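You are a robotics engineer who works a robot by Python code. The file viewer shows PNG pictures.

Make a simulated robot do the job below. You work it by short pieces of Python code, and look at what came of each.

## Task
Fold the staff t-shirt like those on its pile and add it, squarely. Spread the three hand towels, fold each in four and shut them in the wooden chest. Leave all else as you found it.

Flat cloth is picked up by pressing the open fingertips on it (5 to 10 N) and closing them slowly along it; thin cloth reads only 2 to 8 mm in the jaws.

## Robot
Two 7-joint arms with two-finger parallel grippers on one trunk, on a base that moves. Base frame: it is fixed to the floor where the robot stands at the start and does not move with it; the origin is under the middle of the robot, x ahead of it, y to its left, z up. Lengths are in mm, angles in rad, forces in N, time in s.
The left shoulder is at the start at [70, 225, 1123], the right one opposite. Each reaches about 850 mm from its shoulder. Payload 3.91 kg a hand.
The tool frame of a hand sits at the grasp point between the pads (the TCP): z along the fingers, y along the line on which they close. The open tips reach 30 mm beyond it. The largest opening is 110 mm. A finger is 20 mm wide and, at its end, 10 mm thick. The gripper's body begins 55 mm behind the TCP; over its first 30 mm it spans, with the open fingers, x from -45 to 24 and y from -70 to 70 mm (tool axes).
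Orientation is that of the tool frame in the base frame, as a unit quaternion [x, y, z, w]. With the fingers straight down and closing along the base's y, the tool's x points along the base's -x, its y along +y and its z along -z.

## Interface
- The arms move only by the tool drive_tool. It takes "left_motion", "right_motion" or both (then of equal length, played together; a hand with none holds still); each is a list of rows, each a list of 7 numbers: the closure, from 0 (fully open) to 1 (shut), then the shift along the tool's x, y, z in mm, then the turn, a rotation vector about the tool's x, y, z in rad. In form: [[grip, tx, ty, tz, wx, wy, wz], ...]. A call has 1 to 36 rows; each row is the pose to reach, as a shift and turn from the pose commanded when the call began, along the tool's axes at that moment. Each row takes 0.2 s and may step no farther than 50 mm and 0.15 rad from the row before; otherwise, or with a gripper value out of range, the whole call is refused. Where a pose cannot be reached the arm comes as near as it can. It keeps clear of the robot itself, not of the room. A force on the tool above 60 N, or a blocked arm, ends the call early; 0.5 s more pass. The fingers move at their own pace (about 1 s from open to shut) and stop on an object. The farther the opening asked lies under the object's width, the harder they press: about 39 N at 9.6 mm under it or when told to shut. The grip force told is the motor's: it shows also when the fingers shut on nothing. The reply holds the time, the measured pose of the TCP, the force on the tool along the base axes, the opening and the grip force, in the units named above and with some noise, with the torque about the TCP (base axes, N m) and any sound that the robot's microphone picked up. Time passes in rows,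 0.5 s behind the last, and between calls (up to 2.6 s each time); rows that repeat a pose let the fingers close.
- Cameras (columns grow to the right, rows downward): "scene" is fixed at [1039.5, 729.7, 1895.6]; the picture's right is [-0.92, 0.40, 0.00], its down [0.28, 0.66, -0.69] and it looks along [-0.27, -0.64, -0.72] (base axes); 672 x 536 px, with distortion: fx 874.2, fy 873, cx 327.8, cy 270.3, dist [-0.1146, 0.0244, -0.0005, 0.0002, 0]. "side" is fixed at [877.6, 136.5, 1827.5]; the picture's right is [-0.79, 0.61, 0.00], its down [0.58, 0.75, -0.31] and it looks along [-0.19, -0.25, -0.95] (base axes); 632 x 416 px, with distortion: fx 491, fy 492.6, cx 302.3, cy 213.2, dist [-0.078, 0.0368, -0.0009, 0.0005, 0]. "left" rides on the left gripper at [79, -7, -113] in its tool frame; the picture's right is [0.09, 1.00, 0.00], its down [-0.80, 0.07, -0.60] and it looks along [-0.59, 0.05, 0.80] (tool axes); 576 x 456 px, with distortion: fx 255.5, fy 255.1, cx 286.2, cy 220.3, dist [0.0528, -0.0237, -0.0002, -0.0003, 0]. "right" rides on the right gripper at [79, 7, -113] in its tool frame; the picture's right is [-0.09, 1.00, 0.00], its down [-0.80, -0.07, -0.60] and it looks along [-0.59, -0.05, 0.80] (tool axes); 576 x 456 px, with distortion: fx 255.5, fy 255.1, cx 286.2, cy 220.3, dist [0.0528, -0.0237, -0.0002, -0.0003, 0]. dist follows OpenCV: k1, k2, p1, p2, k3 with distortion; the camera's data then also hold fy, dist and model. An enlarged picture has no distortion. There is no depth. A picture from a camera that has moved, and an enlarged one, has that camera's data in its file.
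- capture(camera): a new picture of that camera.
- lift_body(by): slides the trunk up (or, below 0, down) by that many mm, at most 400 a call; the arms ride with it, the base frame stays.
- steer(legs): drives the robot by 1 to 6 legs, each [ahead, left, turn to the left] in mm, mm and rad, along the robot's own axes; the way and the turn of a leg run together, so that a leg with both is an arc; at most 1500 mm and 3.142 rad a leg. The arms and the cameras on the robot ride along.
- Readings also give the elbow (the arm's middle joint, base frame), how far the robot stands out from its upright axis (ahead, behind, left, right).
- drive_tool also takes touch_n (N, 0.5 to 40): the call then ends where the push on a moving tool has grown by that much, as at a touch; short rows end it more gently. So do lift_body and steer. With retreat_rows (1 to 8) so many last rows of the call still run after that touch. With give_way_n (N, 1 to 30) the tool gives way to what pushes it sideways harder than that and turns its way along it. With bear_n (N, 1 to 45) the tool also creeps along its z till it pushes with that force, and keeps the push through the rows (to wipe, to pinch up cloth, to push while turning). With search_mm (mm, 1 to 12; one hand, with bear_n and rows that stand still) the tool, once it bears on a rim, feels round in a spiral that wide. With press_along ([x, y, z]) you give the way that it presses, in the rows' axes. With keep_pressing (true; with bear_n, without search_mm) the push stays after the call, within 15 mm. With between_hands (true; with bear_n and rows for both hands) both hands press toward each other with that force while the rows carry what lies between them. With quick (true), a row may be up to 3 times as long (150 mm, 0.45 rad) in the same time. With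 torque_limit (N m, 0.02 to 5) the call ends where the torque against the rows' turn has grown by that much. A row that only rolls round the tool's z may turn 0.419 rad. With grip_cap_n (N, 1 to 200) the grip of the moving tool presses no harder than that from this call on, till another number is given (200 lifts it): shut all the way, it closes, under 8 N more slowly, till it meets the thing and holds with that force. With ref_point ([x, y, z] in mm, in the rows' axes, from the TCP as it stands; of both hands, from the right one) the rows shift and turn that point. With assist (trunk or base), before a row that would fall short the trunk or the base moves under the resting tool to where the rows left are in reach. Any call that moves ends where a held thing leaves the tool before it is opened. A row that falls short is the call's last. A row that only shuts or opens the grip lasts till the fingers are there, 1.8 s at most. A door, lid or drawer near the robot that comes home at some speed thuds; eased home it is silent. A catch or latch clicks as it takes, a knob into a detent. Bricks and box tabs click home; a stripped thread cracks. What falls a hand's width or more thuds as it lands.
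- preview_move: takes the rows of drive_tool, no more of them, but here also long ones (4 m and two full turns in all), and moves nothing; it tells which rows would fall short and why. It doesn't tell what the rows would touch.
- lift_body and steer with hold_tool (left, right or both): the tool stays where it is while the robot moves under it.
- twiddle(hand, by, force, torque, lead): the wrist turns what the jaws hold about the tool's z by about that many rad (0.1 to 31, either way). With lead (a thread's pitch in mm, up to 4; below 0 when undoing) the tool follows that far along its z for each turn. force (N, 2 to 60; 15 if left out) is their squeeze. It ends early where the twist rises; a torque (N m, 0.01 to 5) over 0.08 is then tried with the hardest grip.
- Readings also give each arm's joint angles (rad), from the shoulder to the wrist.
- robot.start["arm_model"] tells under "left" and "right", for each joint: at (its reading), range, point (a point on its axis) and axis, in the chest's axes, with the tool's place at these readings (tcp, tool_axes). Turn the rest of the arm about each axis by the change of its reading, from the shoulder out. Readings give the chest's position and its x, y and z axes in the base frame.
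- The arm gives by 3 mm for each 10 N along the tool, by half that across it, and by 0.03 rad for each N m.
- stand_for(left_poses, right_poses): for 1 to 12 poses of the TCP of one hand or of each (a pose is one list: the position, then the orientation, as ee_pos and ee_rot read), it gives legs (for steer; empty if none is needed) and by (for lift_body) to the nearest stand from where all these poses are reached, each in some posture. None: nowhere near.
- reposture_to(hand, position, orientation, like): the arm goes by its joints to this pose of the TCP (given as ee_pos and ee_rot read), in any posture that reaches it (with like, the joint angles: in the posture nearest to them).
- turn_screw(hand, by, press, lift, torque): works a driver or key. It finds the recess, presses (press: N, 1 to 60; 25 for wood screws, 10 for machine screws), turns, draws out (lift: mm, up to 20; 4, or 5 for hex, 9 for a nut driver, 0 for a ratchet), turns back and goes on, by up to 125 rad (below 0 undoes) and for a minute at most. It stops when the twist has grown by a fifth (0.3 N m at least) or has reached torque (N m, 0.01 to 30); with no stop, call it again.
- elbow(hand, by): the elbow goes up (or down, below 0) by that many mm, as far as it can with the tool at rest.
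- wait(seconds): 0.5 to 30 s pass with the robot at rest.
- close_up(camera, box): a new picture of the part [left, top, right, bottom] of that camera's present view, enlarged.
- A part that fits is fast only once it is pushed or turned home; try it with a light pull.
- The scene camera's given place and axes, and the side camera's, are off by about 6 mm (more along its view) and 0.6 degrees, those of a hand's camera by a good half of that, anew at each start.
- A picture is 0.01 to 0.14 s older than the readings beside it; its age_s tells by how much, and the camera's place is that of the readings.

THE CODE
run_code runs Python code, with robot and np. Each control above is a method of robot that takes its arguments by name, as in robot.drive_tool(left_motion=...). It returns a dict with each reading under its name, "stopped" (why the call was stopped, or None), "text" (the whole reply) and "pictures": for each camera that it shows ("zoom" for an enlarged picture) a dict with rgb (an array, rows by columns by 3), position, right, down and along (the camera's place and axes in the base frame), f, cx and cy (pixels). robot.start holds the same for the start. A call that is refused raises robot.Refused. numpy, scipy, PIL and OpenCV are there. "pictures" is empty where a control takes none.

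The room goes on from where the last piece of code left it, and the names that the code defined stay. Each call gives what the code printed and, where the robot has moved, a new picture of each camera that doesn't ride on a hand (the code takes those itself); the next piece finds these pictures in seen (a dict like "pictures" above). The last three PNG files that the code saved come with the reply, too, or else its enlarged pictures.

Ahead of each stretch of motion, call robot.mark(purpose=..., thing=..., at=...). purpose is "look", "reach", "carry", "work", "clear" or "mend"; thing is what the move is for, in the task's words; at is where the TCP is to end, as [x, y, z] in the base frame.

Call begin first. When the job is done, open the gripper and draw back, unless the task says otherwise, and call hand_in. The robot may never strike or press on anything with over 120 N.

Request:
begin()

```text
The code runs in /workdir/runs/start0.
clock: 0.0
left_ee_pos: [575.4, 214.7, 1117.0]
left_ee_rot: [0.001, 1.0, 0.0, -0.001]
left_ft_force: [0.0, 0.0, 0.0]
left_ft_torque: [0.0, 0.0, 0.0]
left_opening: 110.2
left_gripper_force: 0.1
left_joint angles: [2.447, 0.171, -2.548, 1.082, -1.463, 1.08, 2.084]
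left_elbow: [273.0, 265.0, 1341.0]
right_ee_pos: [411.0, -167.5, 1101.8]
right_ee_rot: [0.0, 1.0, 0.0, -0.001]
right_ft_force: [0.0, 0.0, 0.0]
right_ft_torque: [0.0, 0.0, 0.0]
right_opening: 110.2
right_gripper_force: 0.0
right_joint angles: [2.787, 0.539, -2.271, 1.943, -1.302, 0.929, 2.728]
right_elbow: [174.0, -366.0, 1367.0]
trunk travel left (down, up): [-618.0, 322.0]
robot x, y, heading: [1.1, -2.0, 0.003]
stands out: [630.0, 260.0, 340.0, 440.0]
chest position: [4.5, -0.2, 1122.4]
chest axes: [[1.0, 0.0, -0.004], [0.0, 1.0, 0.0002], [0.004, -0.0002, 1.0]]
at 0 s; pictures: scene, side
```

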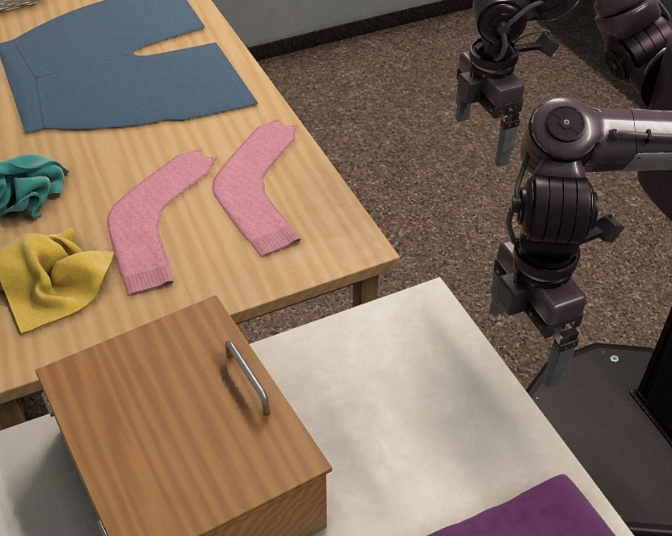

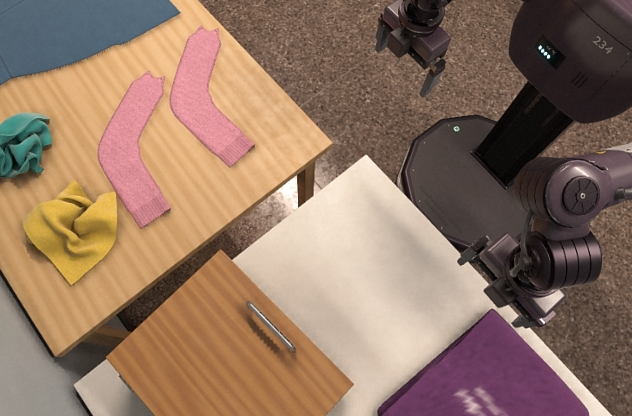

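```python
import numpy as np, cv2
from PIL import Image
print(robot.start.keys())
print(robot.start['arm_model'])
for k,v in robot.start['pictures'].items():
    print(k,{a:b for a,b in v.items() if a!='rgb'})
L=robot.capture(camera='left'); R=robot.capture(camera='right')
print(L['text'])
for r,n in ((L,'left'),(R,'right')):
    p=r['pictures'][n]
    print({a:b for a,b in p.items() if a!='rgb'})
    Image.fromarray(p['rgb']).resize((1152,912),Image.LANCZOS).save(n+'.png')
```

```text
dict_keys(['stopped', 'text', 'clock', 'left_ee_pos', 'left_ee_rot', 'left_ft_force', 'left_ft_torque', 'left_opening', 'left_gripper_force', 'left_joint angles', 'left_elbow', 'right_ee_pos', 'right_ee_rot', 'right_ft_force', 'right_ft_torque', 'right_opening', 'right_gripper_force', 'right_joint angles', 'right_elbow', 'trunk travel left (down, up)', 'robot x, y, heading', 'stands out', 'chest position', 'chest axes', 'pictures', 'arm_model'])
{'left': {'at': [2.44748, 0.17104, -2.54766, 1.0821, -1.46328, 1.08071, 2.08462], 'range': [[-1.15192, 2.96706], [-0.40143, 2.56563], [-2.56563, 2.56563], [0.03491, 2.51327], [-1.46608, 1.46608], [-2.00713, 2.00713], [-3.00197, 3.00197]], 'point': [[65.5, 155.2, 0.4], [65.5, 225.2, 0.4], [121.9, 240.6, 68.8], [267.7, 265.3, 219.3], [532.2, 157.5, 224.4], [565.0, 215.1, 189.3], [565.4, 215.1, 134.3]], 'axis': [[0.0, -1.0, 0.0002], [-0.7712, 0.0001, 0.6366], [-0.6273, -0.1704, -0.7599], [0.3418, 0.8165, -0.4652], [-0.2255, -0.4093, -0.8841], [-0.8704, 0.4924, -0.006], [-0.0071, -0.0004, 1.0]], 'slides': [False, False, False, False, False, False, False], 'tcp': [566.4, 215.1, -0.7], 'tool_axes': [[-1.0, 0.001, -0.0071], [0.001, 1.0, 0.0004], [0.0071, 0.0004, -1.0]]}, 'right': {'at': [2.78764, 0.53861, -2.27032, 1.94203, -1.30289, 0.92921, 2.72847], 'range':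 [[-1.15192, 2.96706], [-0.40143, 2.56563], [-2.56563, 2.56563], [0.03491, 2.51327], [-1.46608, 1.46608], [-2.00713, 2.00713], [-3.00197, 3.00197]], 'point': [[65.5, -154.8, 0.5], [65.5, -224.8, 0.5], [92.0, -270.9, 73.1], [168.6, -365.5, 245.4], [345.4, -142.8, 217.4], [400.7, -167.0, 172.9], [401.1, -167.0, 117.9]], 'axis': [[0.0, -1.0, 0.0002], [0.9394, -0.0001, -0.3428], [0.2943, -0.5128, 0.8065], [-0.6055, 0.5528, 0.5725], [0.5424, -0.2397, 0.8052], [0.4013, 0.916, 0.0023], [0.0071, -0.0006, -1.0]], 'slides': [False, False, False, False, False, False, False], 'tcp': [402.1, -167.1, -17.1], 'tool_axes': [[-1.0, -0.0001, -0.0071], [-0.0001, 1.0, -0.0006], [0.0071, -0.0006, -1.0]]}}
scene {'position': array([1039.5,  729.7, 1895.6]), 'right': array([-0.9184,  0.3957,  0.    ]), 'down': array([ 0.2849,  0.6613, -0.694 ]), 'along': array([-0.2746, -0.6373, -0.72  ]), 'f': 874.2, 'cx': 327.8, 'cy': 270.3, 'fy': 873.0, 'dist': array([-0.1146,  0.0244, -0.0005,  0.0002,  0.    ]), 'model': 'radial', 'age_s': 0.037}
right {'position': array([ 333.4, -160.5, 1214.9]), 'right': array([8.690e-02, 9.962e-01, 8.000e-04]), 'down': array([ 0.8024, -0.0704,  0.5926]), 'along': array([ 0.5905, -0.0508, -0.8055]), 'f': 255.5, 'cx': 286.2, 'cy': 220.3, 'fy': 255.1, 'dist': array([ 0.0528, -0.0237, -0.0002, -0.0003,  0.    ]), 'model': 'radial', 'age_s': 0.016}
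left {'position': array([ 498. ,  207.7, 1231.3]), 'right': array([-0.0881,  0.9961,  0.0023]), 'down': array([0.8023, 0.0695, 0.5929]), 'along': array([ 0.5904,  0.054 , -0.8053]), 'f': 255.5, 'cx': 286.2, 'cy': 220.3, 'fy': 255.1, 'dist': array([ 0.0528, -0.0237, -0.0002, -0.0003,  0.    ]), 'model': 'radial', 'age_s': 0.027}
side {'position': array([ 877.6,  136.5, 1827.5]), 'right': array([-0.7913,  0.6114,  0.    ]), 'down': array([ 0.5806,  0.7515, -0.3134]), 'along': array([-0.1916, -0.248 , -0.9496]), 'f': 491.0, 'cx': 302.3, 'cy': 213.2, 'fy': 492.6, 'dist': array([-0.078 ,  0.0368, -0.0009,  0.0005,  0.    ]), 'model': 'radial', 'age_s': 0.03}
taken
{'position': array([ 498. ,  207.7, 1231.3]), 'right': array([-0.0881,  0.9961,  0.0023]), 'down': array([0.8023, 0.0695, 0.5929]), 'along': array([ 0.5904,  0.054 , -0.8053]), 'f': 255.5, 'cx': 286.2, 'cy': 220.3, 'fy': 255.1, 'dist': array([ 0.0528, -0.0237, -0.0002, -0.0003,  0.    ]), 'model': 'radial', 'age_s': 0.027}
{'position': array([ 333.4, -160.5, 1214.9]), 'right': array([8.690e-02, 9.962e-01, 8.000e-04]), 'down': array([ 0.8024, -0.0704,  0.5926]), 'along': array([ 0.5905, -0.0508, -0.8055]), 'f': 255.5, 'cx': 286.2, 'cy': 220.3, 'fy': 255.1, 'dist': array([ 0.0528, -0.0237, -0.0002, -0.0003,  0.    ]), 'model': 'radial', 'age_s': 0.016}
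at 0 s; pictures: left.png, right.png
```

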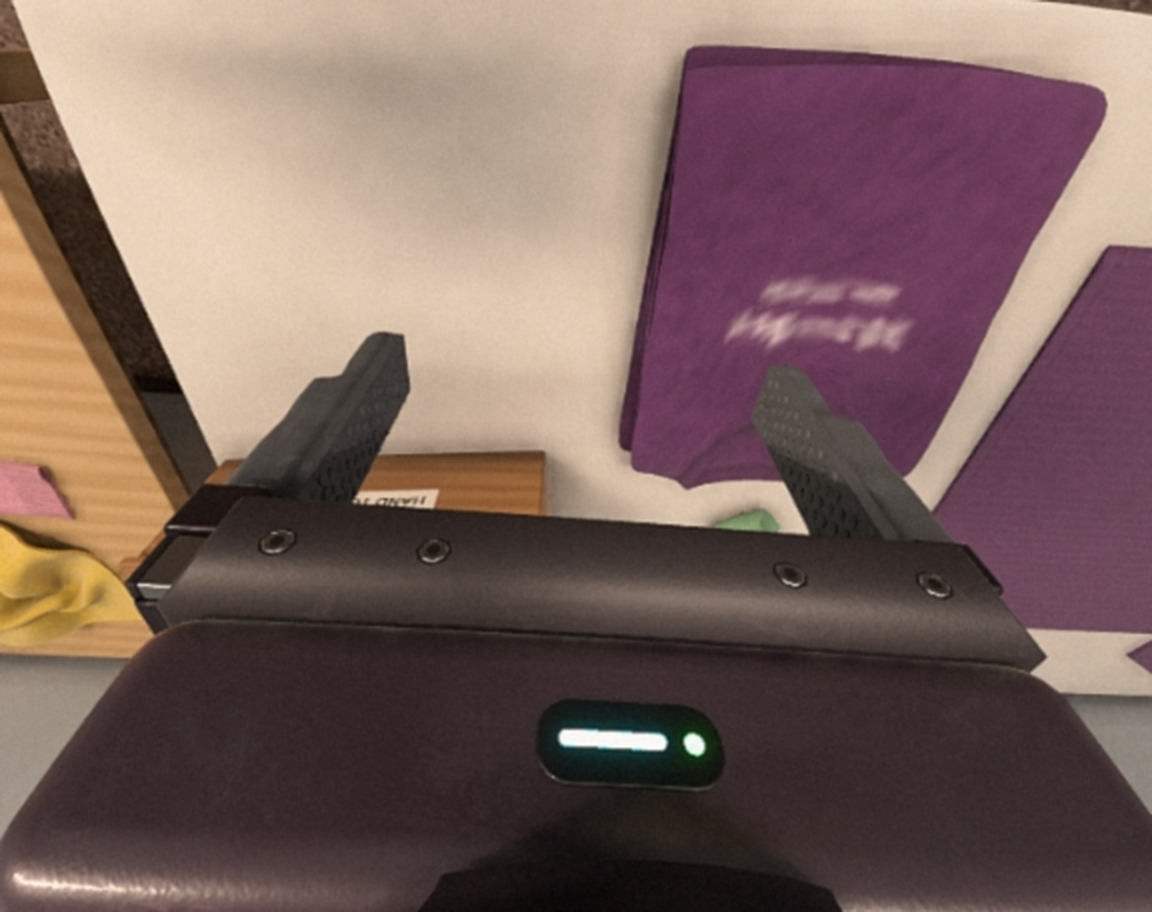

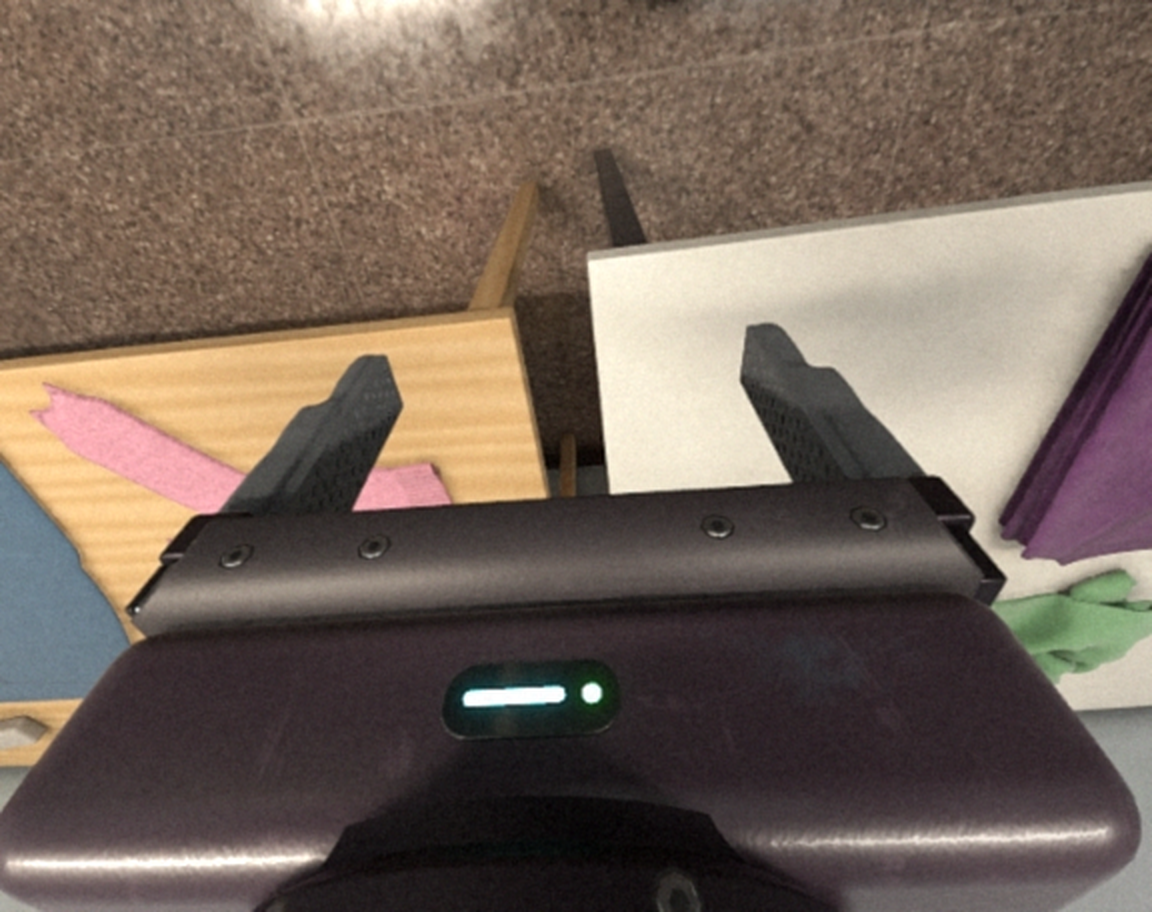

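```python
from scipy.spatial.transform import Rotation as Rot
def K_of(p):
    return np.array([[p['f'],0,p['cx']],[0,p.get('fy',p['f']),p['cy']],[0,0,1.]]), np.array(p.get('dist',np.zeros(5)),float)
def Rm(p): return np.array([p['right'],p['down'],p['along']],float)
def ray(p,uv):
    K,d=K_of(p)
    n=cv2.undistortPointsIter(np.array(uv,float).reshape(-1,1,2),K,d,None,None,(3,50,1e-8)).reshape(-1,2)
    v=np.c_[n,np.ones(len(n))]@Rm(p)
    return v/np.linalg.norm(v,axis=1)[:,None]
def onz(p,uv,z):
    v=ray(p,uv); o=np.array(p['position'],float)
    t=(z-o[2])/v[:,2]
    return (o+v*t[:,None]).squeeze()
def proj(p,P):
    K,d=K_of(p)
    c=(np.array(P,float).reshape(-1,3)-p['position'])@Rm(p).T
    x=c[:,0]/c[:,2]; y=c[:,1]/c[:,2]; r2=x*x+y*y
    k=1+d[0]*r2+d[1]*r2*r2+d[4]*r2**3
    xd=x*k+2*d[2]*x*y+d[3]*(r2+2*x*x); yd=y*k+d[2]*(r2+2*y*y)+2*d[3]*x*y
    uv=np.c_[K[0,0]*xd+K[0,2],K[1,1]*yd+K[1,2]]
    uv[(c[:,2]<=1)|(r2>3.2)]=-1e4
    return uv
def tri(obs):
    A=np.zeros((3,3));b=np.zeros(3)
    for p,uv in obs:
        v=ray(p,uv)[0]; M=np.eye(3)-np.outer(v,v); A+=M; b+=M@p['position']
    X=np.linalg.solve(A,b)
    return X.round(1),[round(float(np.linalg.norm(np.cross(X-p['position'],ray(p,uv)[0]))),1) for p,uv in obs]
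def ortho(p,z,xr,yr,s=1.0,grid=50,name=None):
    # picture: up = +x, left = +y
    H=int((xr[1]-xr[0])*s);W=int((yr[1]-yr[0])*s)
    X=xr[1]-np.arange(H)/s; Y=yr[1]-np.arange(W)/s
    XX,YY=np.meshgrid(X,Y,indexing='ij')
    uv=proj(p,np.c_[XX.ravel(),YY.ravel(),np.full(XX.size,z)]).astype(np.float32)
    im=cv2.remap(np.ascontiguousarray(p['rgb']),uv[:,0].reshape(H,W),uv[:,1].reshape(H,W),cv2.INTER_CUBIC)
    if grid:
        ov=im.copy()
        for x in range(int(np.ceil(xr[0]/grid))*grid,int(xr[1])+1,grid):
            r=int(round((xr[1]-x)*s)); cv2.line(ov,(0,r),(W,r),(0,255,255),1)
        for y in range(int(np.ceil(yr[0]/grid))*grid,int(yr[1])+1,grid):
            c=int(round((yr[1]-y)*s)); cv2.line(ov,(c,0),(c,H),(0,255,255),1)
        im=cv2.addWeighted(ov,0.3,im,0.7,0)
        for x in range(int(np.ceil(xr[0]/grid))*grid,int(xr[1])+1,grid):
            r=int(round((xr[1]-x)*s)); cv2.putText(im,str(x),(2,r-2),0,0.4,(255,0,0),1,cv2.LINE_AA)
        for y in range(int(np.ceil(yr[0]/grid))*grid,int(yr[1])+1,grid):
            c=int(round((yr[1]-y)*s)); cv2.putText(im,str(y),(c+2,12),0,0.4,(255,0,0),1,cv2.LINE_AA)
    if name: Image.fromarray(im).save(name)
    return im
def save(p,name,k=2):
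    im=Image.fromarray(p['rgb']); im.resize((im.width*k,im.height*k),Image.LANCZOS).save(name)
S0=robot.start['pictures']; sc=S0['scene']; sd=S0['side']; l0=L['pictures']['left']; r0=R['pictures']['right']
print('white corner',tri([(sc,(441,277.5)),(sd,(366,155)),(r0,(294,130))]))
print('wood corner',tri([(sc,(399.5,258.5)),(sd,(333,143)),(r0,(256.5,158.5))]))
print('chest c1',tri([(sc,(216,296)),(sd,(221,250))]))
print('chest c2',tri([(sc,(332,470)),(sd,(354,384))]))
print('chest c3',tri([(sc,(36,370)),(sd,(106,355))]))
print('handle a',tri([(sc,(229,344)),(sd,(250,304))]))
print('handle b',tri([(sc,(266,400)),(sd,(293,348))]))
print('pile',tri([(sc,(566,475)),(sd,(493,309)),(l0,(344,24))]))
save(sc,'a.png');save(sd,'b.png')
```

```text
white corner (array([ 458.2, -154.4,  795.4]), [12.5, 8.1, 5.7])
wood corner (array([ 501.3, -223.4,  796.8]), [9.8, 7.1, 3.6])
chest c1 (array([ 856.3, -125.6,  950.8]), [6.6, 6.6])
chest c2 (array([812.7, 205. , 942. ]), [4.7, 4.7])
chest c3 (array([1126.5,  -94.7,  949.1]), [5.1, 5.1])
handle a (array([872.6,  -8.5, 979.8]), [5.6, 5.6])
handle b (array([858.4,  94.8, 975.5]), [5.8, 5.8])
pile (array([486.6, 279.5, 822.2]), [5.5, 5.2, 1.2])
at 0 s; pictures: a.png, b.png
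```

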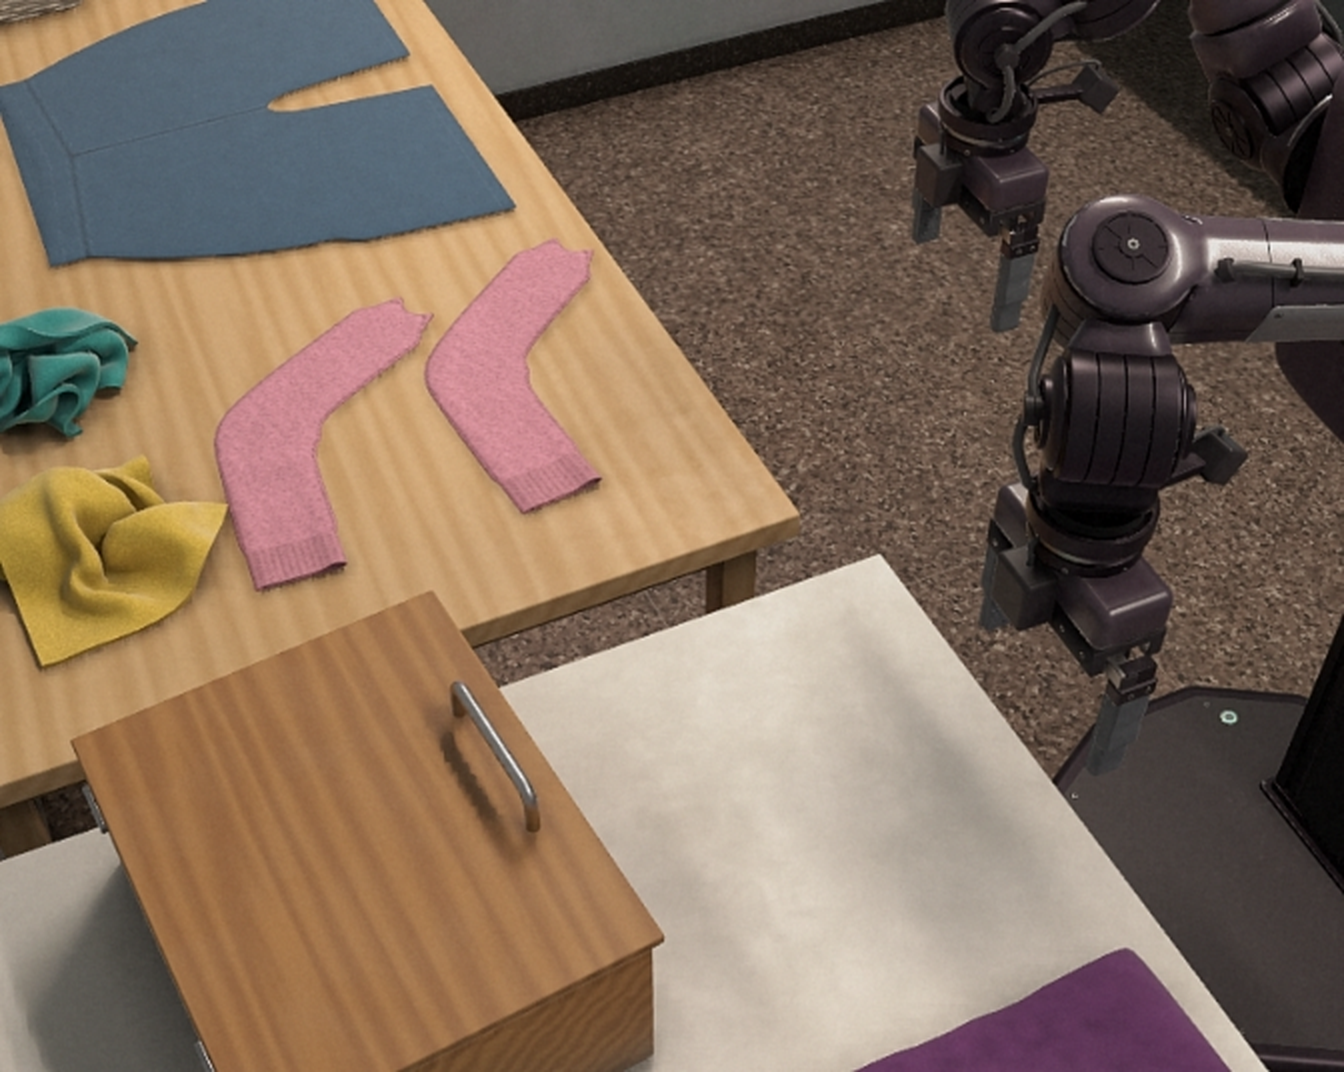

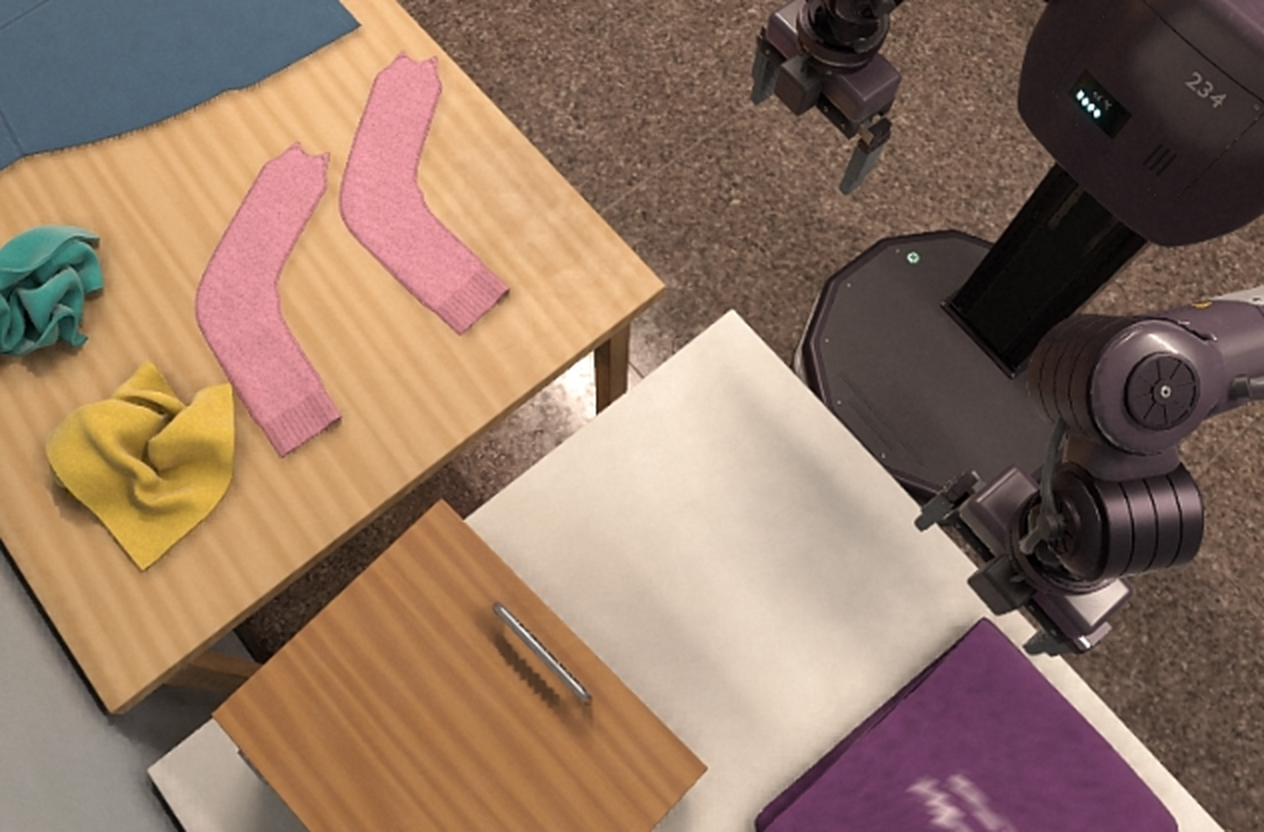

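```python
a=ortho(sd,795,(350,1350),(-900,600),0.8,100,'a.png')
a=ortho(l0,795,(350,1450),(-400,1300),0.8,100,'b.png')
a=ortho(sc,795,(350,1350),(-1300,600),0.7,100,'c.png')
```

```text
at 0 s; pictures: a.png, b.png, c.png
```

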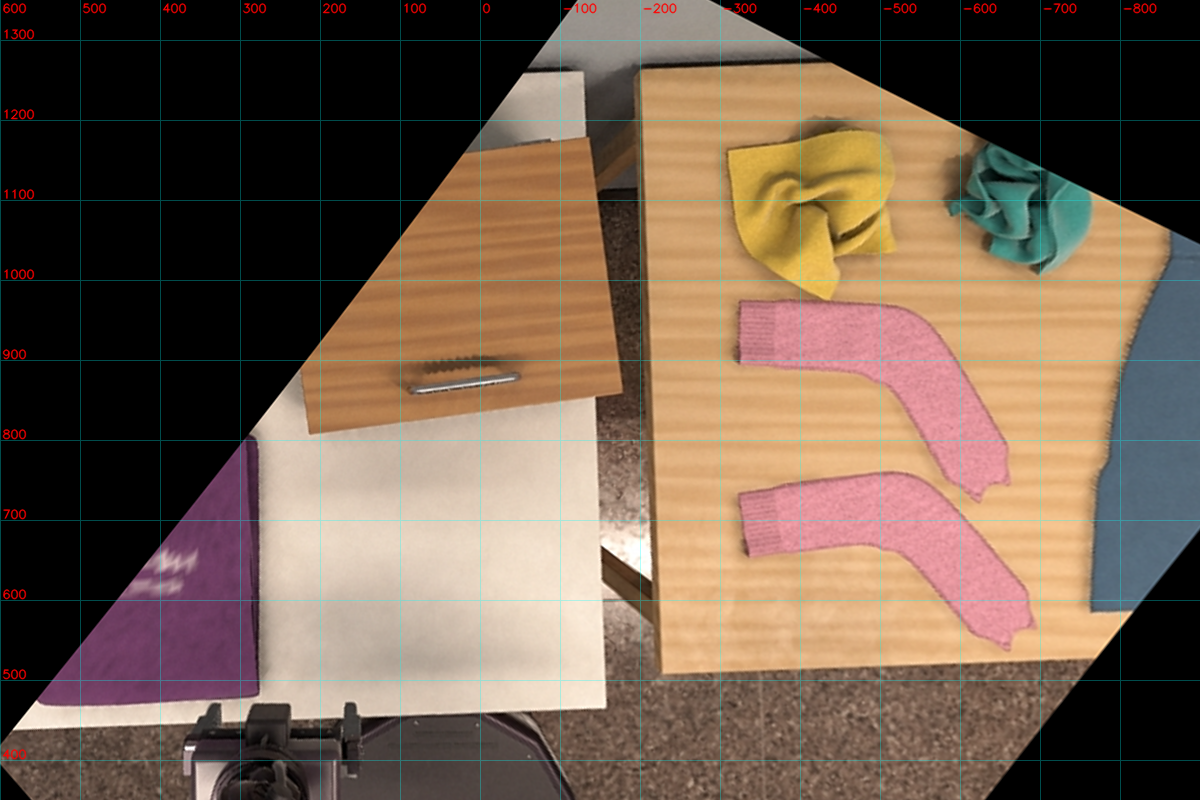

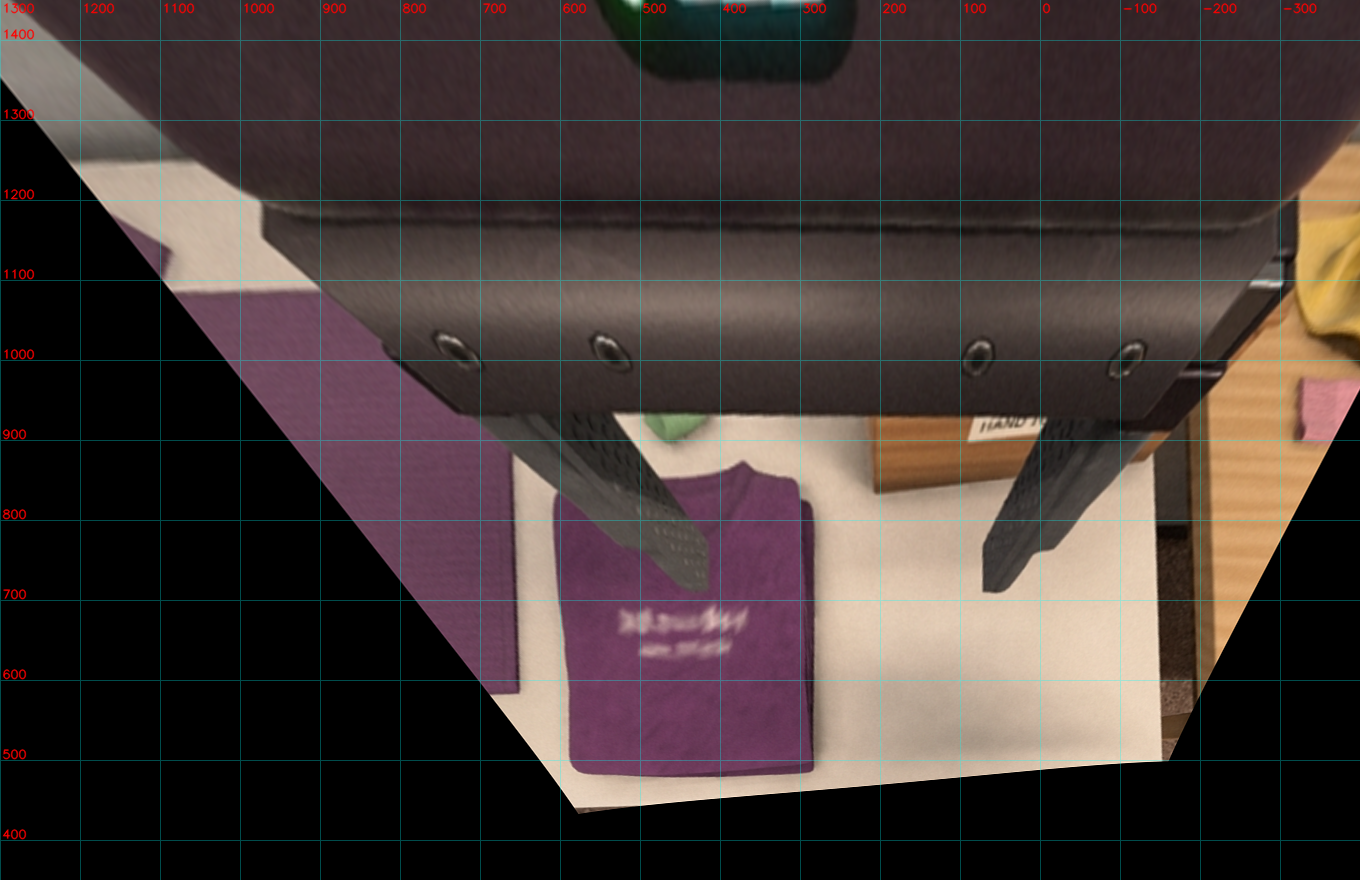

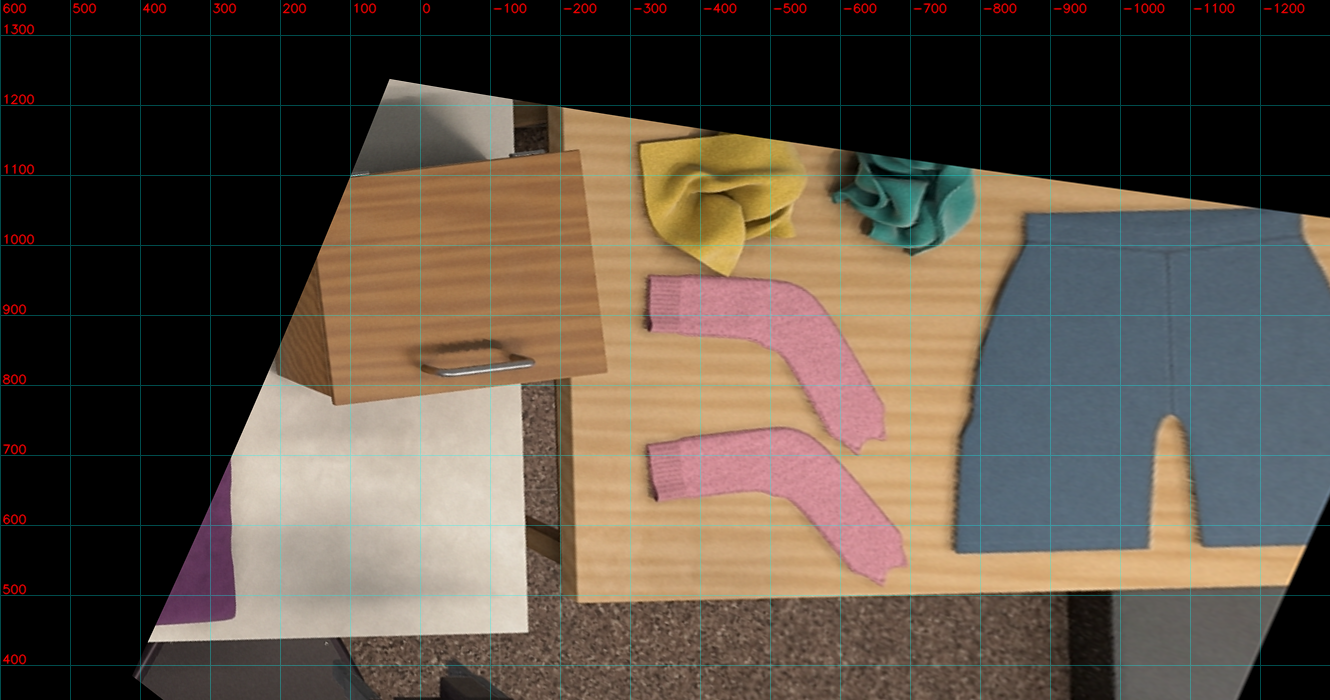

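```python
from scipy.spatial.transform import Slerp
RD=Rot.from_matrix(np.diag([-1,1,-1.]))
def ori(yaw=0,pitch=0,roll=0):
    # degrees. pitch>0: fingers lean to hand-forward; roll>0: fingers lean to hand-left; yaw about base z
    return Rot.from_euler('z',yaw,degrees=True)*Rot.from_euler('x',roll,degrees=True)*Rot.from_euler('y',-pitch,degrees=True)*RD
ST={'r':robot.start,'g':{'left':0.,'right':0.}}
def upd(r):
    if 'left_ee_pos' in r: ST['r']=r
    return r
def pose(h):
    r=ST['r']; return np.array(r[h+'_ee_pos'],float),Rot.from_quat(r[h+'_ee_rot'])
def show(r=None):
    r=r or ST['r']
    print('t',r['clock'],'stopped',r['stopped'],'base',r['robot x, y, heading'],'chestz',r['chest position'][2])
    for h in('left','right'):
        print(' ',h,r[h+'_ee_pos'],'z',Rot.from_quat(r[h+'_ee_rot']).apply([0,0,1]).round(2),'y',Rot.from_quat(r[h+'_ee_rot']).apply([0,1,0]).round(2),'F',r[h+'_ft_force'],'open',r[h+'_opening'],'gf',r[h+'_gripper_force'],'q',np.round(r[h+'_joint angles'],2),'el',r[h+'_elbow'])
    for l in r['text'].split('\n'):
        if not any(l.startswith(k) for k in('left_','right_','clock','trunk travel','robot x','stands out','chest ')): print('  >',l)
def torows(h,traj,start=None):
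    p0,R0=start or pose(h)
    return [[float(np.clip(g,0,1))]+[float(v) for v in R0.inv().apply(np.array(p)-p0)]+[float(v) for v in (R0.inv()*R).as_rotvec()] for p,R,g in traj]
def plan(wps,step=40,rstep=0.13,smooth=True):
    # wps: {hand:[(p,R,g),...]} same count; returns {hand:traj}
    hs=list(wps); full={}
    for h in hs:
        p,R=pose(h); g=ST['g'][h]; seq=[(p,R,g)]
        for w in wps[h]:
            w=list(w)+[None]*(3-len(w))
            p=p if w[0] is None else np.array(w[0],float); R=R if w[1] is None else w[1]; g=g if w[2] is None else w[2]
            seq.append((p,R,g))
        full[h]=seq
    m=len(full[hs[0]]); st=np.broadcast_to(step,(m-1,))
    d=[max(max(np.linalg.norm(full[h][i+1][0]-full[h][i][0])/st[i],(full[h][i].__getitem__(1).inv()*full[h][i+1][1]).magnitude()/rstep,0.3) for h in hs) for i in range(m-1)]
    T=np.r_[0,np.cumsum(d)]; n=int(np.ceil(T[-1]-1e-6))
    ts=np.linspace(0,T[-1],n+1)
    out={}
    for h in hs:
        P=np.array([s[0] for s in full[h]]); G=np.array([s[2] for s in full[h]]); sl=Slerp(T,Rot.concatenate([s[1] for s in full[h]]))
        Ps=np.c_[[np.interp(ts,T,P[:,k]) for k in range(3)]].T
        if smooth and n>3:
            Q=Ps.copy(); Q[1:-1]=0.25*Ps[:-2]+0.5*Ps[1:-1]+0.25*Ps[2:]; Ps=Q
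        out[h]=[(Ps[i],sl(min(ts[i],T[-1])),float(np.interp(ts[i],T,G))) for i in range(1,n+1)]
    return out
def run(tr,hold=0,quiet=False,**kw):
    n=len(next(iter(tr.values())))
    tr={h:list(t)+[t[-1]]*hold for h,t in tr.items()}; n+=hold
    k=int(np.ceil(n/36)); sz=int(np.ceil(n/k))
    for i in range(0,n,sz):
        a={h+'_motion':torows(h,t[i:i+sz]) for h,t in tr.items()}
        r=upd(robot.drive_tool(**a,**kw))
        for h,t in tr.items(): ST['g'][h]=t[i:i+sz][-1][2]
        if r['stopped']: break
    if not quiet: show(r)
    return r
def prev(tr):
    n=len(next(iter(tr.values())))
    idx=np.unique(np.linspace(0,n-1,min(n,36)).round().astype(int))
    r=robot.preview_move(**{h+'_motion':torows(h,[t[i] for i in idx]) for h,t in tr.items()})
    print(n,'rows:',r['text']); return r
def cap(c):
    return robot.capture(camera=c)['pictures'][c]
print(onz(sd,[(405,170),(456,129),(473,151),(508,187),(440,230)],150).round())
print(tri([(sd,(456,129)),(sc,(614,358))]), tri([(sd,(473,151)),(sc,(630,393))]))
tr=plan({'left':[([400,420,1330],ori(60,5),0)]})
prev(tr)
```

```text
[[ 134. -201.  150.]
 [-137. -209.  150.]
 [-124. -102.  150.]
 [-127.   84.  150.]
 [ 188.   50.  150.]]
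(array([ -98.3, -189.1,  238.3]), [13.2, 13.2]) (array([-81.1, -88.8, 234.7]), [6.5, 6.5])
9 rows: left hand would fall short: row 1, 2, 3, 4, 5, 6, 7, 8, 9 (row 1: joint 3, 5 at its end (1 is at the shoulder); short by 11.0 mm and 0.035 rad; the last pose is in reach with the trunk moved by 100.0 mm; with assist the robot looks for a place from which the rows are in reach)
at 0 s; pictures: scene, side
```

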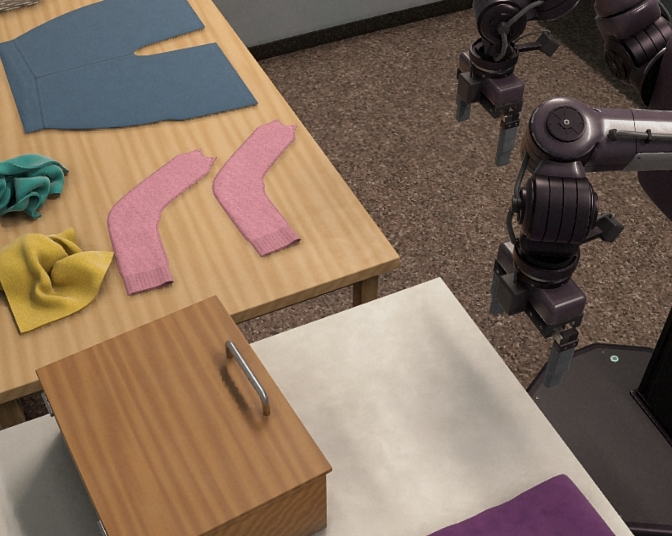

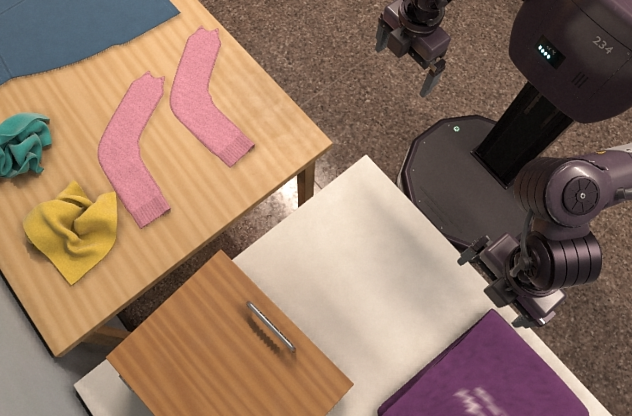

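```python
from scipy.optimize import least_squares
AM=robot.start['arm_model']
def _rot(a,t):
    K=np.array([[0,-a[2],a[1]],[a[2],0,-a[0]],[-a[1],a[0],0]]); return np.eye(3)+np.sin(t)*K+(1-np.cos(t))*K@K
MOD={}
for h in AM:
    m=AM[h]; ax=np.array(m['axis'],float); ax/=np.linalg.norm(ax,axis=1)[:,None]
    MOD[h]=dict(q0=np.array(m['at']),ax=ax,pt=np.array(m['point'],float),tcp=np.array(m['tcp'],float),R=Rot.from_matrix(np.array(m['tool_axes']).T).as_matrix(),rng=np.array(m['range']))
def fk(h,q,jac=False):
    m=MOD[h]; R=np.eye(3); t=np.zeros(3); A=[];P=[]
    for i in range(7):
        a=R@m['ax'][i]; p=R@m['pt'][i]+t; A.append(a);P.append(p)
        Ri=_rot(a,q[i]-m['q0'][i]); R=Ri@R; t=Ri@(t-p)+p
    tcp=R@m['tcp']+t; RR=R@m['R']
    if jac:
        A=np.array(A);P=np.array(P)
        return tcp,RR,np.r_[np.cross(A,tcp-P).T,A.T*200],P
    return tcp,RR
def ik(h,p,R,q0,it=60,margin=0.03):
    m=MOD[h]; q=np.array(q0,float); lo=m['rng'][:,0]+margin; hi=m['rng'][:,1]-margin; Rt=R.as_matrix()
    for k in range(it):
        t,RR,J,P=fk(h,q,True)
        e=np.r_[p-t,cv2.Rodrigues(Rt@RR.T)[0].ravel()*200]
        if np.linalg.norm(e)<0.5: break
        w=np.ones(7)
        for _ in range(3):
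            Jw=J*w; dq=w*(Jw.T@np.linalg.solve(Jw@Jw.T+100*np.eye(6),e))
            bad=((q<=lo+1e-6)&(dq<0))|((q>=hi-1e-6)&(dq>0))
            if not bad.any(): break
            w[bad]=0
        dq*=min(1,0.4/max(np.abs(dq).max(),1e-9)); q=np.clip(q+dq,lo,hi)
    return q,np.linalg.norm(e)
def reach(h,p,R,q0=None):
    best=None
    for s in ([q0] if q0 is not None else [])+[MOD[h]['q0'],np.array([1.2,0.6,-1.2,1.3,-0.3,1.0,1.5]),np.array([1.8,0.8,-1.8,1.2,-1.0,1.0,1.0])]:
        q,e=ik(h,np.array(p,float),R,s)
        if best is None or e<best[1]: best=(q,e)
        if e<1: break
    return best
for h in('left','right'):
    P=MOD[h]['pt']; print(h,np.linalg.norm(np.diff(P,axis=0),axis=1).round())
for dz in(-150,-250,-350,-450):
  for pit in (0,30,50):
    print('dz',dz,'pitch',pit)
    for y in(-150,50,225,400,600):
        print('%5d'%y,' '.join(('%4d'%x if reach('left',[x,y,dz],ori(0,pit))[1]<2 else '   .') for x in range(200,950,50)))
```

```text
left [ 70.  90. 211. 286.  75.  55.]
right [ 70.  90. 211. 286.  75.  55.]
dz -150 pitch 0
 -150    .    .    .    .    .  450    .    .    .    .    .    .    .    .    .
   50    .    .    .    .    .  450  500  550  600    .    .    .    .    .    .
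  225    .    .    .  350  400  450  500  550  600  650    .    .    .    .    .
  400    .  250  300  350    .    .  500  550  600    .    .    .    .    .    .
  600  200  250  300  350  400    .    .    .    .    .    .    .    .    .    .
dz -150 pitch 30
 -150    .    .    .    .    .    .    .  550  600    .    .    .    .    .    .
   50    .    .    .    .    .    .    .  550  600  650  700  750    .    .    .
  225    .    .    .    .  400  450  500  550  600  650  700  750  800    .    .
  400    .    .    .  350  400  450  500  550  600  650  700  750    .    .    .
  600  200  250  300  350  400  450  500  550  600  650    .    .    .    .    .
dz -150 pitch 50
 -150    .    .    .    .    .    .  500  550  600  650  700    .    .    .    .
   50    .    .    .    .    .    .    .    .  600  650  700  750  800  850    .
  225    .    .    .    .    .  450  500  550  600  650  700  750  800  850    .
  400    .    .    .    .  400  450  500  550  600  650  700  750  800    .    .
  600  200  250  300  350  400  450  500  550  600  650  700  750    .    .    .
dz -250 pitch 0
 -150    .    .    .    .    .  450    .    .    .    .    .    .    .    .    .
   50    .    .    .    .    .  450  500  550  600  650    .    .    .    .    .
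  225    .    .  300  350  400  450  500  550  600  650    .    .    .    .    .
  400    .  250  300  350  400  450  500  550  600    .    .    .    .    .    .
  600  200  250  300  350  400  450  500    .    .    .    .    .    .    .    .
dz -250 pitch 30
 -150    .    .    .    .    .    .    .  550  600  650    .    .    .    .    .
   50    .    .    .    .    .    .  500  550  600  650  700  750    .    .    .
  225    .    .    .    .  400  450  500  550  600  650  700  750  800    .    .
  400    .    .  300  350  400  450  500  550  600  650  700  750    .    .    .
  600  200  250  300  350  400  450  500  550  600  650    .    .    .    .    .
dz -250 pitch 50
 -150    .    .    .  350  400  450  500  550  600  650  700    .    .    .    .
   50    .    .    .  350  400  450  500  550  600  650  700  750  800    .    .
  225    .    .    .    .    .  450  500  550  600  650  700  750  800  850    .
  400    .    .    .  350  400  450  500  550  600  650  700  750  800    .    .
  600  200  250  300  350  400  450  500  550  600  650  700    .    .    .    .
dz -350 pitch 0
 -150    .    .    .    .  400  450    .    .    .    .    .    .    .    .    .
   50    .    .    .    .  400  450  500  550  600    .    .    .    .    .    .
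  225    .  250  300  350  400  450  500  550  600  650    .    .    .    .    .
  400  200  250  300  350  400  450  500  550  600    .    .    .    .    .    .
  600  200  250  300  350  400  450  500    .    .    .    .    .    .    .    .
dz -350 pitch 30
 -150  200  250  300  350  400  450  500  550  600  650    .    .    .    .    .
   50  200  250  300    .    .  450  500  550  600  650  700  750    .    .    .
  225    .    .    .  350  400  450  500  550  600  650  700  750    .    .    .
  400  200  250  300  350  400  450  500  550  600  650  700  750    .    .    .
  600  200  250  300  350  400  450  500  550  600  650    .    .    .    .    .
dz -350 pitch 50
 -150    .  250  300  350  400  450  500  550  600  650    .    .    .    .    .
   50  200  250  300  350  400  450  500  550  600  650  700  750  800    .    .
  225    .    .  300  350  400  450  500  550  600  650  700  750  800    .    .
  400  200  250  300  350  400  450  500  550  600  650  700  750  800    .    .
  600  200  250  300  350  400  450  500  550  600  650  700    .    .    .    .
dz -450 pitch 0
 -150    .    .    .  350  400  450    .    .    .    .    .    .    .    .    .
   50    .    .  300  350  400  450  500  550  600    .    .    .    .    .    .
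  225  200  250  300  350  400  450  500  550  600    .    .    .    .    .    .
  400  200  250  300  350  400  450  500  550  600    .    .    .    .    .    .
  600  200  250  300  350  400  450  500    .    .    .    .    .    .    .    .
dz -450 pitch 30
 -150  200  250  300  350  400  450  500  550  600    .    .    .    .    .    .
   50  200  250  300  350  400  450  500  550  600  650  700    .    .    .    .
  225  200  250  300  350  400  450  500  550  600  650  700  750    .    .    .
  400  200  250  300  350  400  450  500  550  600  650  700    .    .    .    .
  600  200  250  300  350  400  450  500  550  600    .    .    .    .    .    .
dz -450 pitch 50
 -150  200  250  300  350  400  450  500  550  600    .    .    .    .    .    .
   50  200  250  300  350  400  450  500  550  600  650  700  750    .    .    .
  225  200  250  300  350  400  450  500  550  600  650  700  750    .    .    .
  400  200  250  300  350  400  450  500  550  600  650  700  750    .    .    .
  600  200  250  300  350  400  450  500  550  600    .    .    .    .    .    .
at 0 s; pictures: none, as the robot has not moved
```

```python
for p,R in [([450,500,1150],ori(60,30)),([430,520,1180],ori(65,30)),([430,560,1220],ori(65,35)),([480,520,1120],ori(60,25))]:
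    prev(plan({'left':[(p,R,0)]}))
```

```text
9 rows: left hand would fall short: row 5, 6, 7, 8, 9 (row 5: joint 3, 5 at its end (1 is at the shoulder); short by 13.0 mm and 0.035 rad; another posture of the arm reaches the last pose; with assist the robot looks for a place from which the rows are in reach)
10 rows: left hand would fall short: row 5, 6, 7, 8, 9, 10 (row 5: joint 3, 5 at its end (1 is at the shoulder); short by 34.0 mm and 0.122 rad; another posture of the arm reaches the last pose; with assist the robot looks for a place from which the rows are in reach)
10 rows: left hand would fall short: row 4, 5, 6, 7, 8, 9, 10 (row 4: joint 3, 5 at its end (1 is at the shoulder); short by 28.0 mm and 0.087 rad; another posture of the arm reaches the last pose; with assist the robot looks for a place from which the rows are in reach)
9 rows: left hand would fall short: row 5, 6, 7, 8, 9 (row 5: joint 3, 5 at its end (1 is at the shoulder); short by 7.0 mm and 0.017 rad; another posture of the arm reaches the last pose; with assist the robot looks for a place from which the rows are in reach)
at 0 s; pictures: scene, side
```

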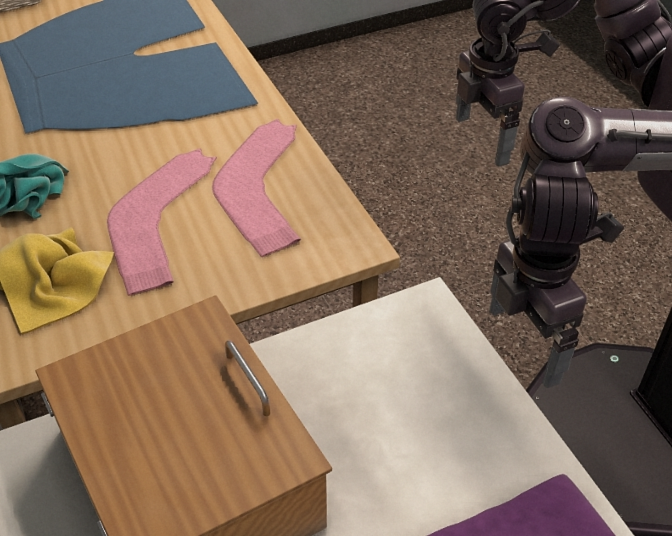

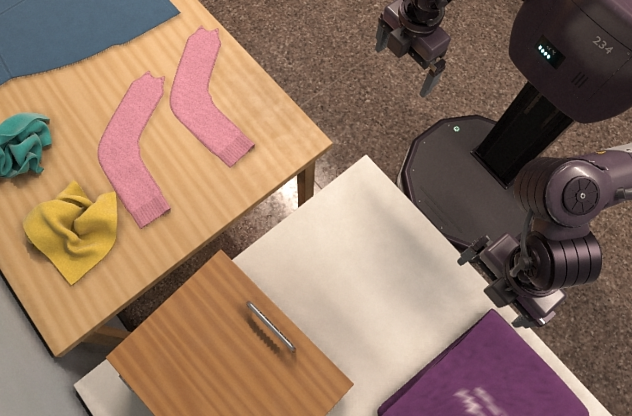

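```python
for p,R in [([520,480,1110],ori(45,15,10)),([520,480,1130],ori(35,20,20)),([530,500,1150],ori(20,20,25)),([500,500,1100],ori(60,15,0)),([520,500,1130],ori(45,25,15))]:
    print(p); prev(plan({'left':[(p,R,0)]}))
```

```text
[520, 480, 1110]
7 rows: left hand would fall short: row 3, 4, 5, 6, 7 (row 3: joint 3, 5 at its end (1 is at the shoulder); short by 20.0 mm and 0.052 rad; another posture of the arm reaches the last pose; with assist the robot looks for a place from which the rows are in reach)
[520, 480, 1130]
7 rows: left hand would fall short: row 3, 4, 5, 6, 7 (row 3: joint 3, 5 at its end (1 is at the shoulder); short by 39.0 mm and 0.105 rad; another posture of the arm reaches the last pose; with assist the robot looks for a place from which the rows are in reach)
[530, 500, 1150]
8 rows: left hand would fall short: row 3, 4, 5, 6, 7, 8 (row 3: joint 3, 5 at its end (1 is at the shoulder); short by 37.0 mm and 0.07 rad; another posture of the arm reaches the last pose; with assist the robot looks for a place from which the rows are in reach)
[500, 500, 1100]
9 rows: left hand would fall short: row 5, 6, 7, 8, 9 (row 5: joint 3, 5 at its end (1 is at the shoulder); short by 12.0 mm and 0.035 rad; another posture of the arm reaches the last pose; with assist the robot looks for a place from which the rows are in reach)
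[520, 500, 1130]
8 rows: left hand would fall short: row 4, 5, 6, 7, 8 (row 4: joint 3, 5 at its end (1 is at the shoulder); short by 36.0 mm and 0.105 rad; another posture of the arm reaches the last pose; with assist the robot looks for a place from which the rows are in reach)
at 0 s; pictures: scene, side
```

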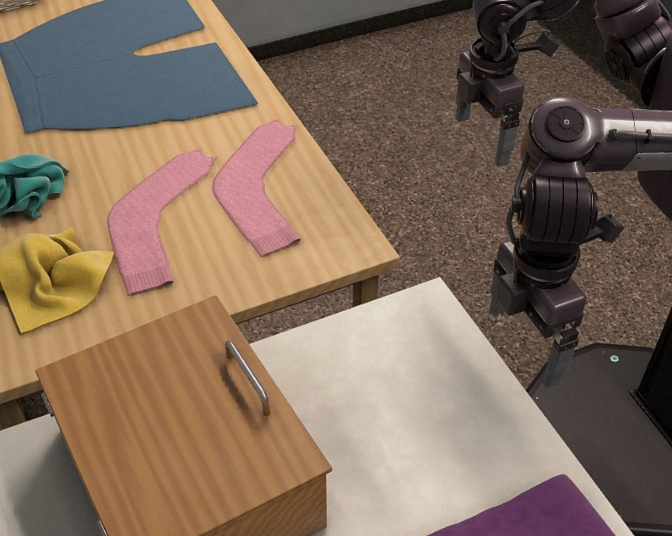

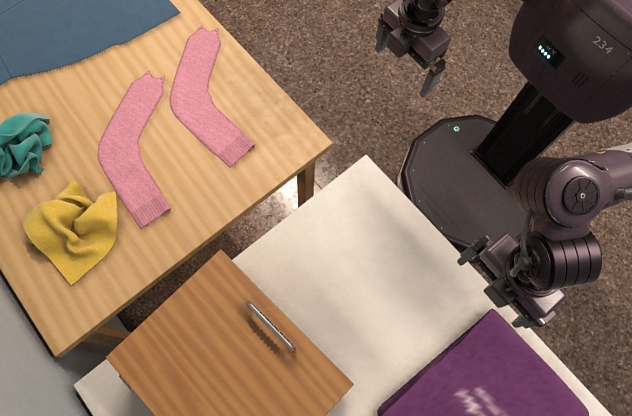

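```python
rng=np.random.default_rng(0)
def sols(h,p,R,n=60):
    m=MOD[h]; out=[]
    for i in range(n):
        q,e=ik(h,np.array(p,float),R,rng.uniform(m['rng'][:,0],m['rng'][:,1]),it=50)
        if e<1: out.append(q)
    out.sort(key=lambda q:(round(q[5]>0),q[2]))
    return out
def marg(h,q): r=MOD[h]['rng']; return min((q-r[:,0]).min(),(r[:,1]-q).min())
for p,R in [([500,225,-320],ori()),([500,225,-320],ori(90)),([500,225,-320],ori(-90)),([500,225,-320],ori(180)),([500,500,0],ori(60,25))]:
    print(p,R.apply([0,1,0]).round())
    ss=sols('left',p,R)
    for q in ss[::max(1,len(ss)//10)]: print('  ',q.round(2),fk('left',q,True)[3][3].round(),round(marg('left',q),2))
```

```text
[500, 225, -320] [0. 1. 0.]
Traceback (most recent call last):
  File "code8", line 13, in <module>
    ss=sols('left',p,R)
  File "code8", line 8, in sols
    out.sort(key=lambda q:(round(q[5]>0),q[2]))
    ~~~~~~~~^^^^^^^^^^^^^^^^^^^^^^^^^^^^^^^^^^^
  File "code8", line 8, in <lambda>
    out.sort(key=lambda q:(round(q[5]>0),q[2]))
                           ~~~~~^^^^^^^^
TypeError: type numpy.bool doesn't define __round__ method
at 0 s; pictures: none, as the robot has not moved
```

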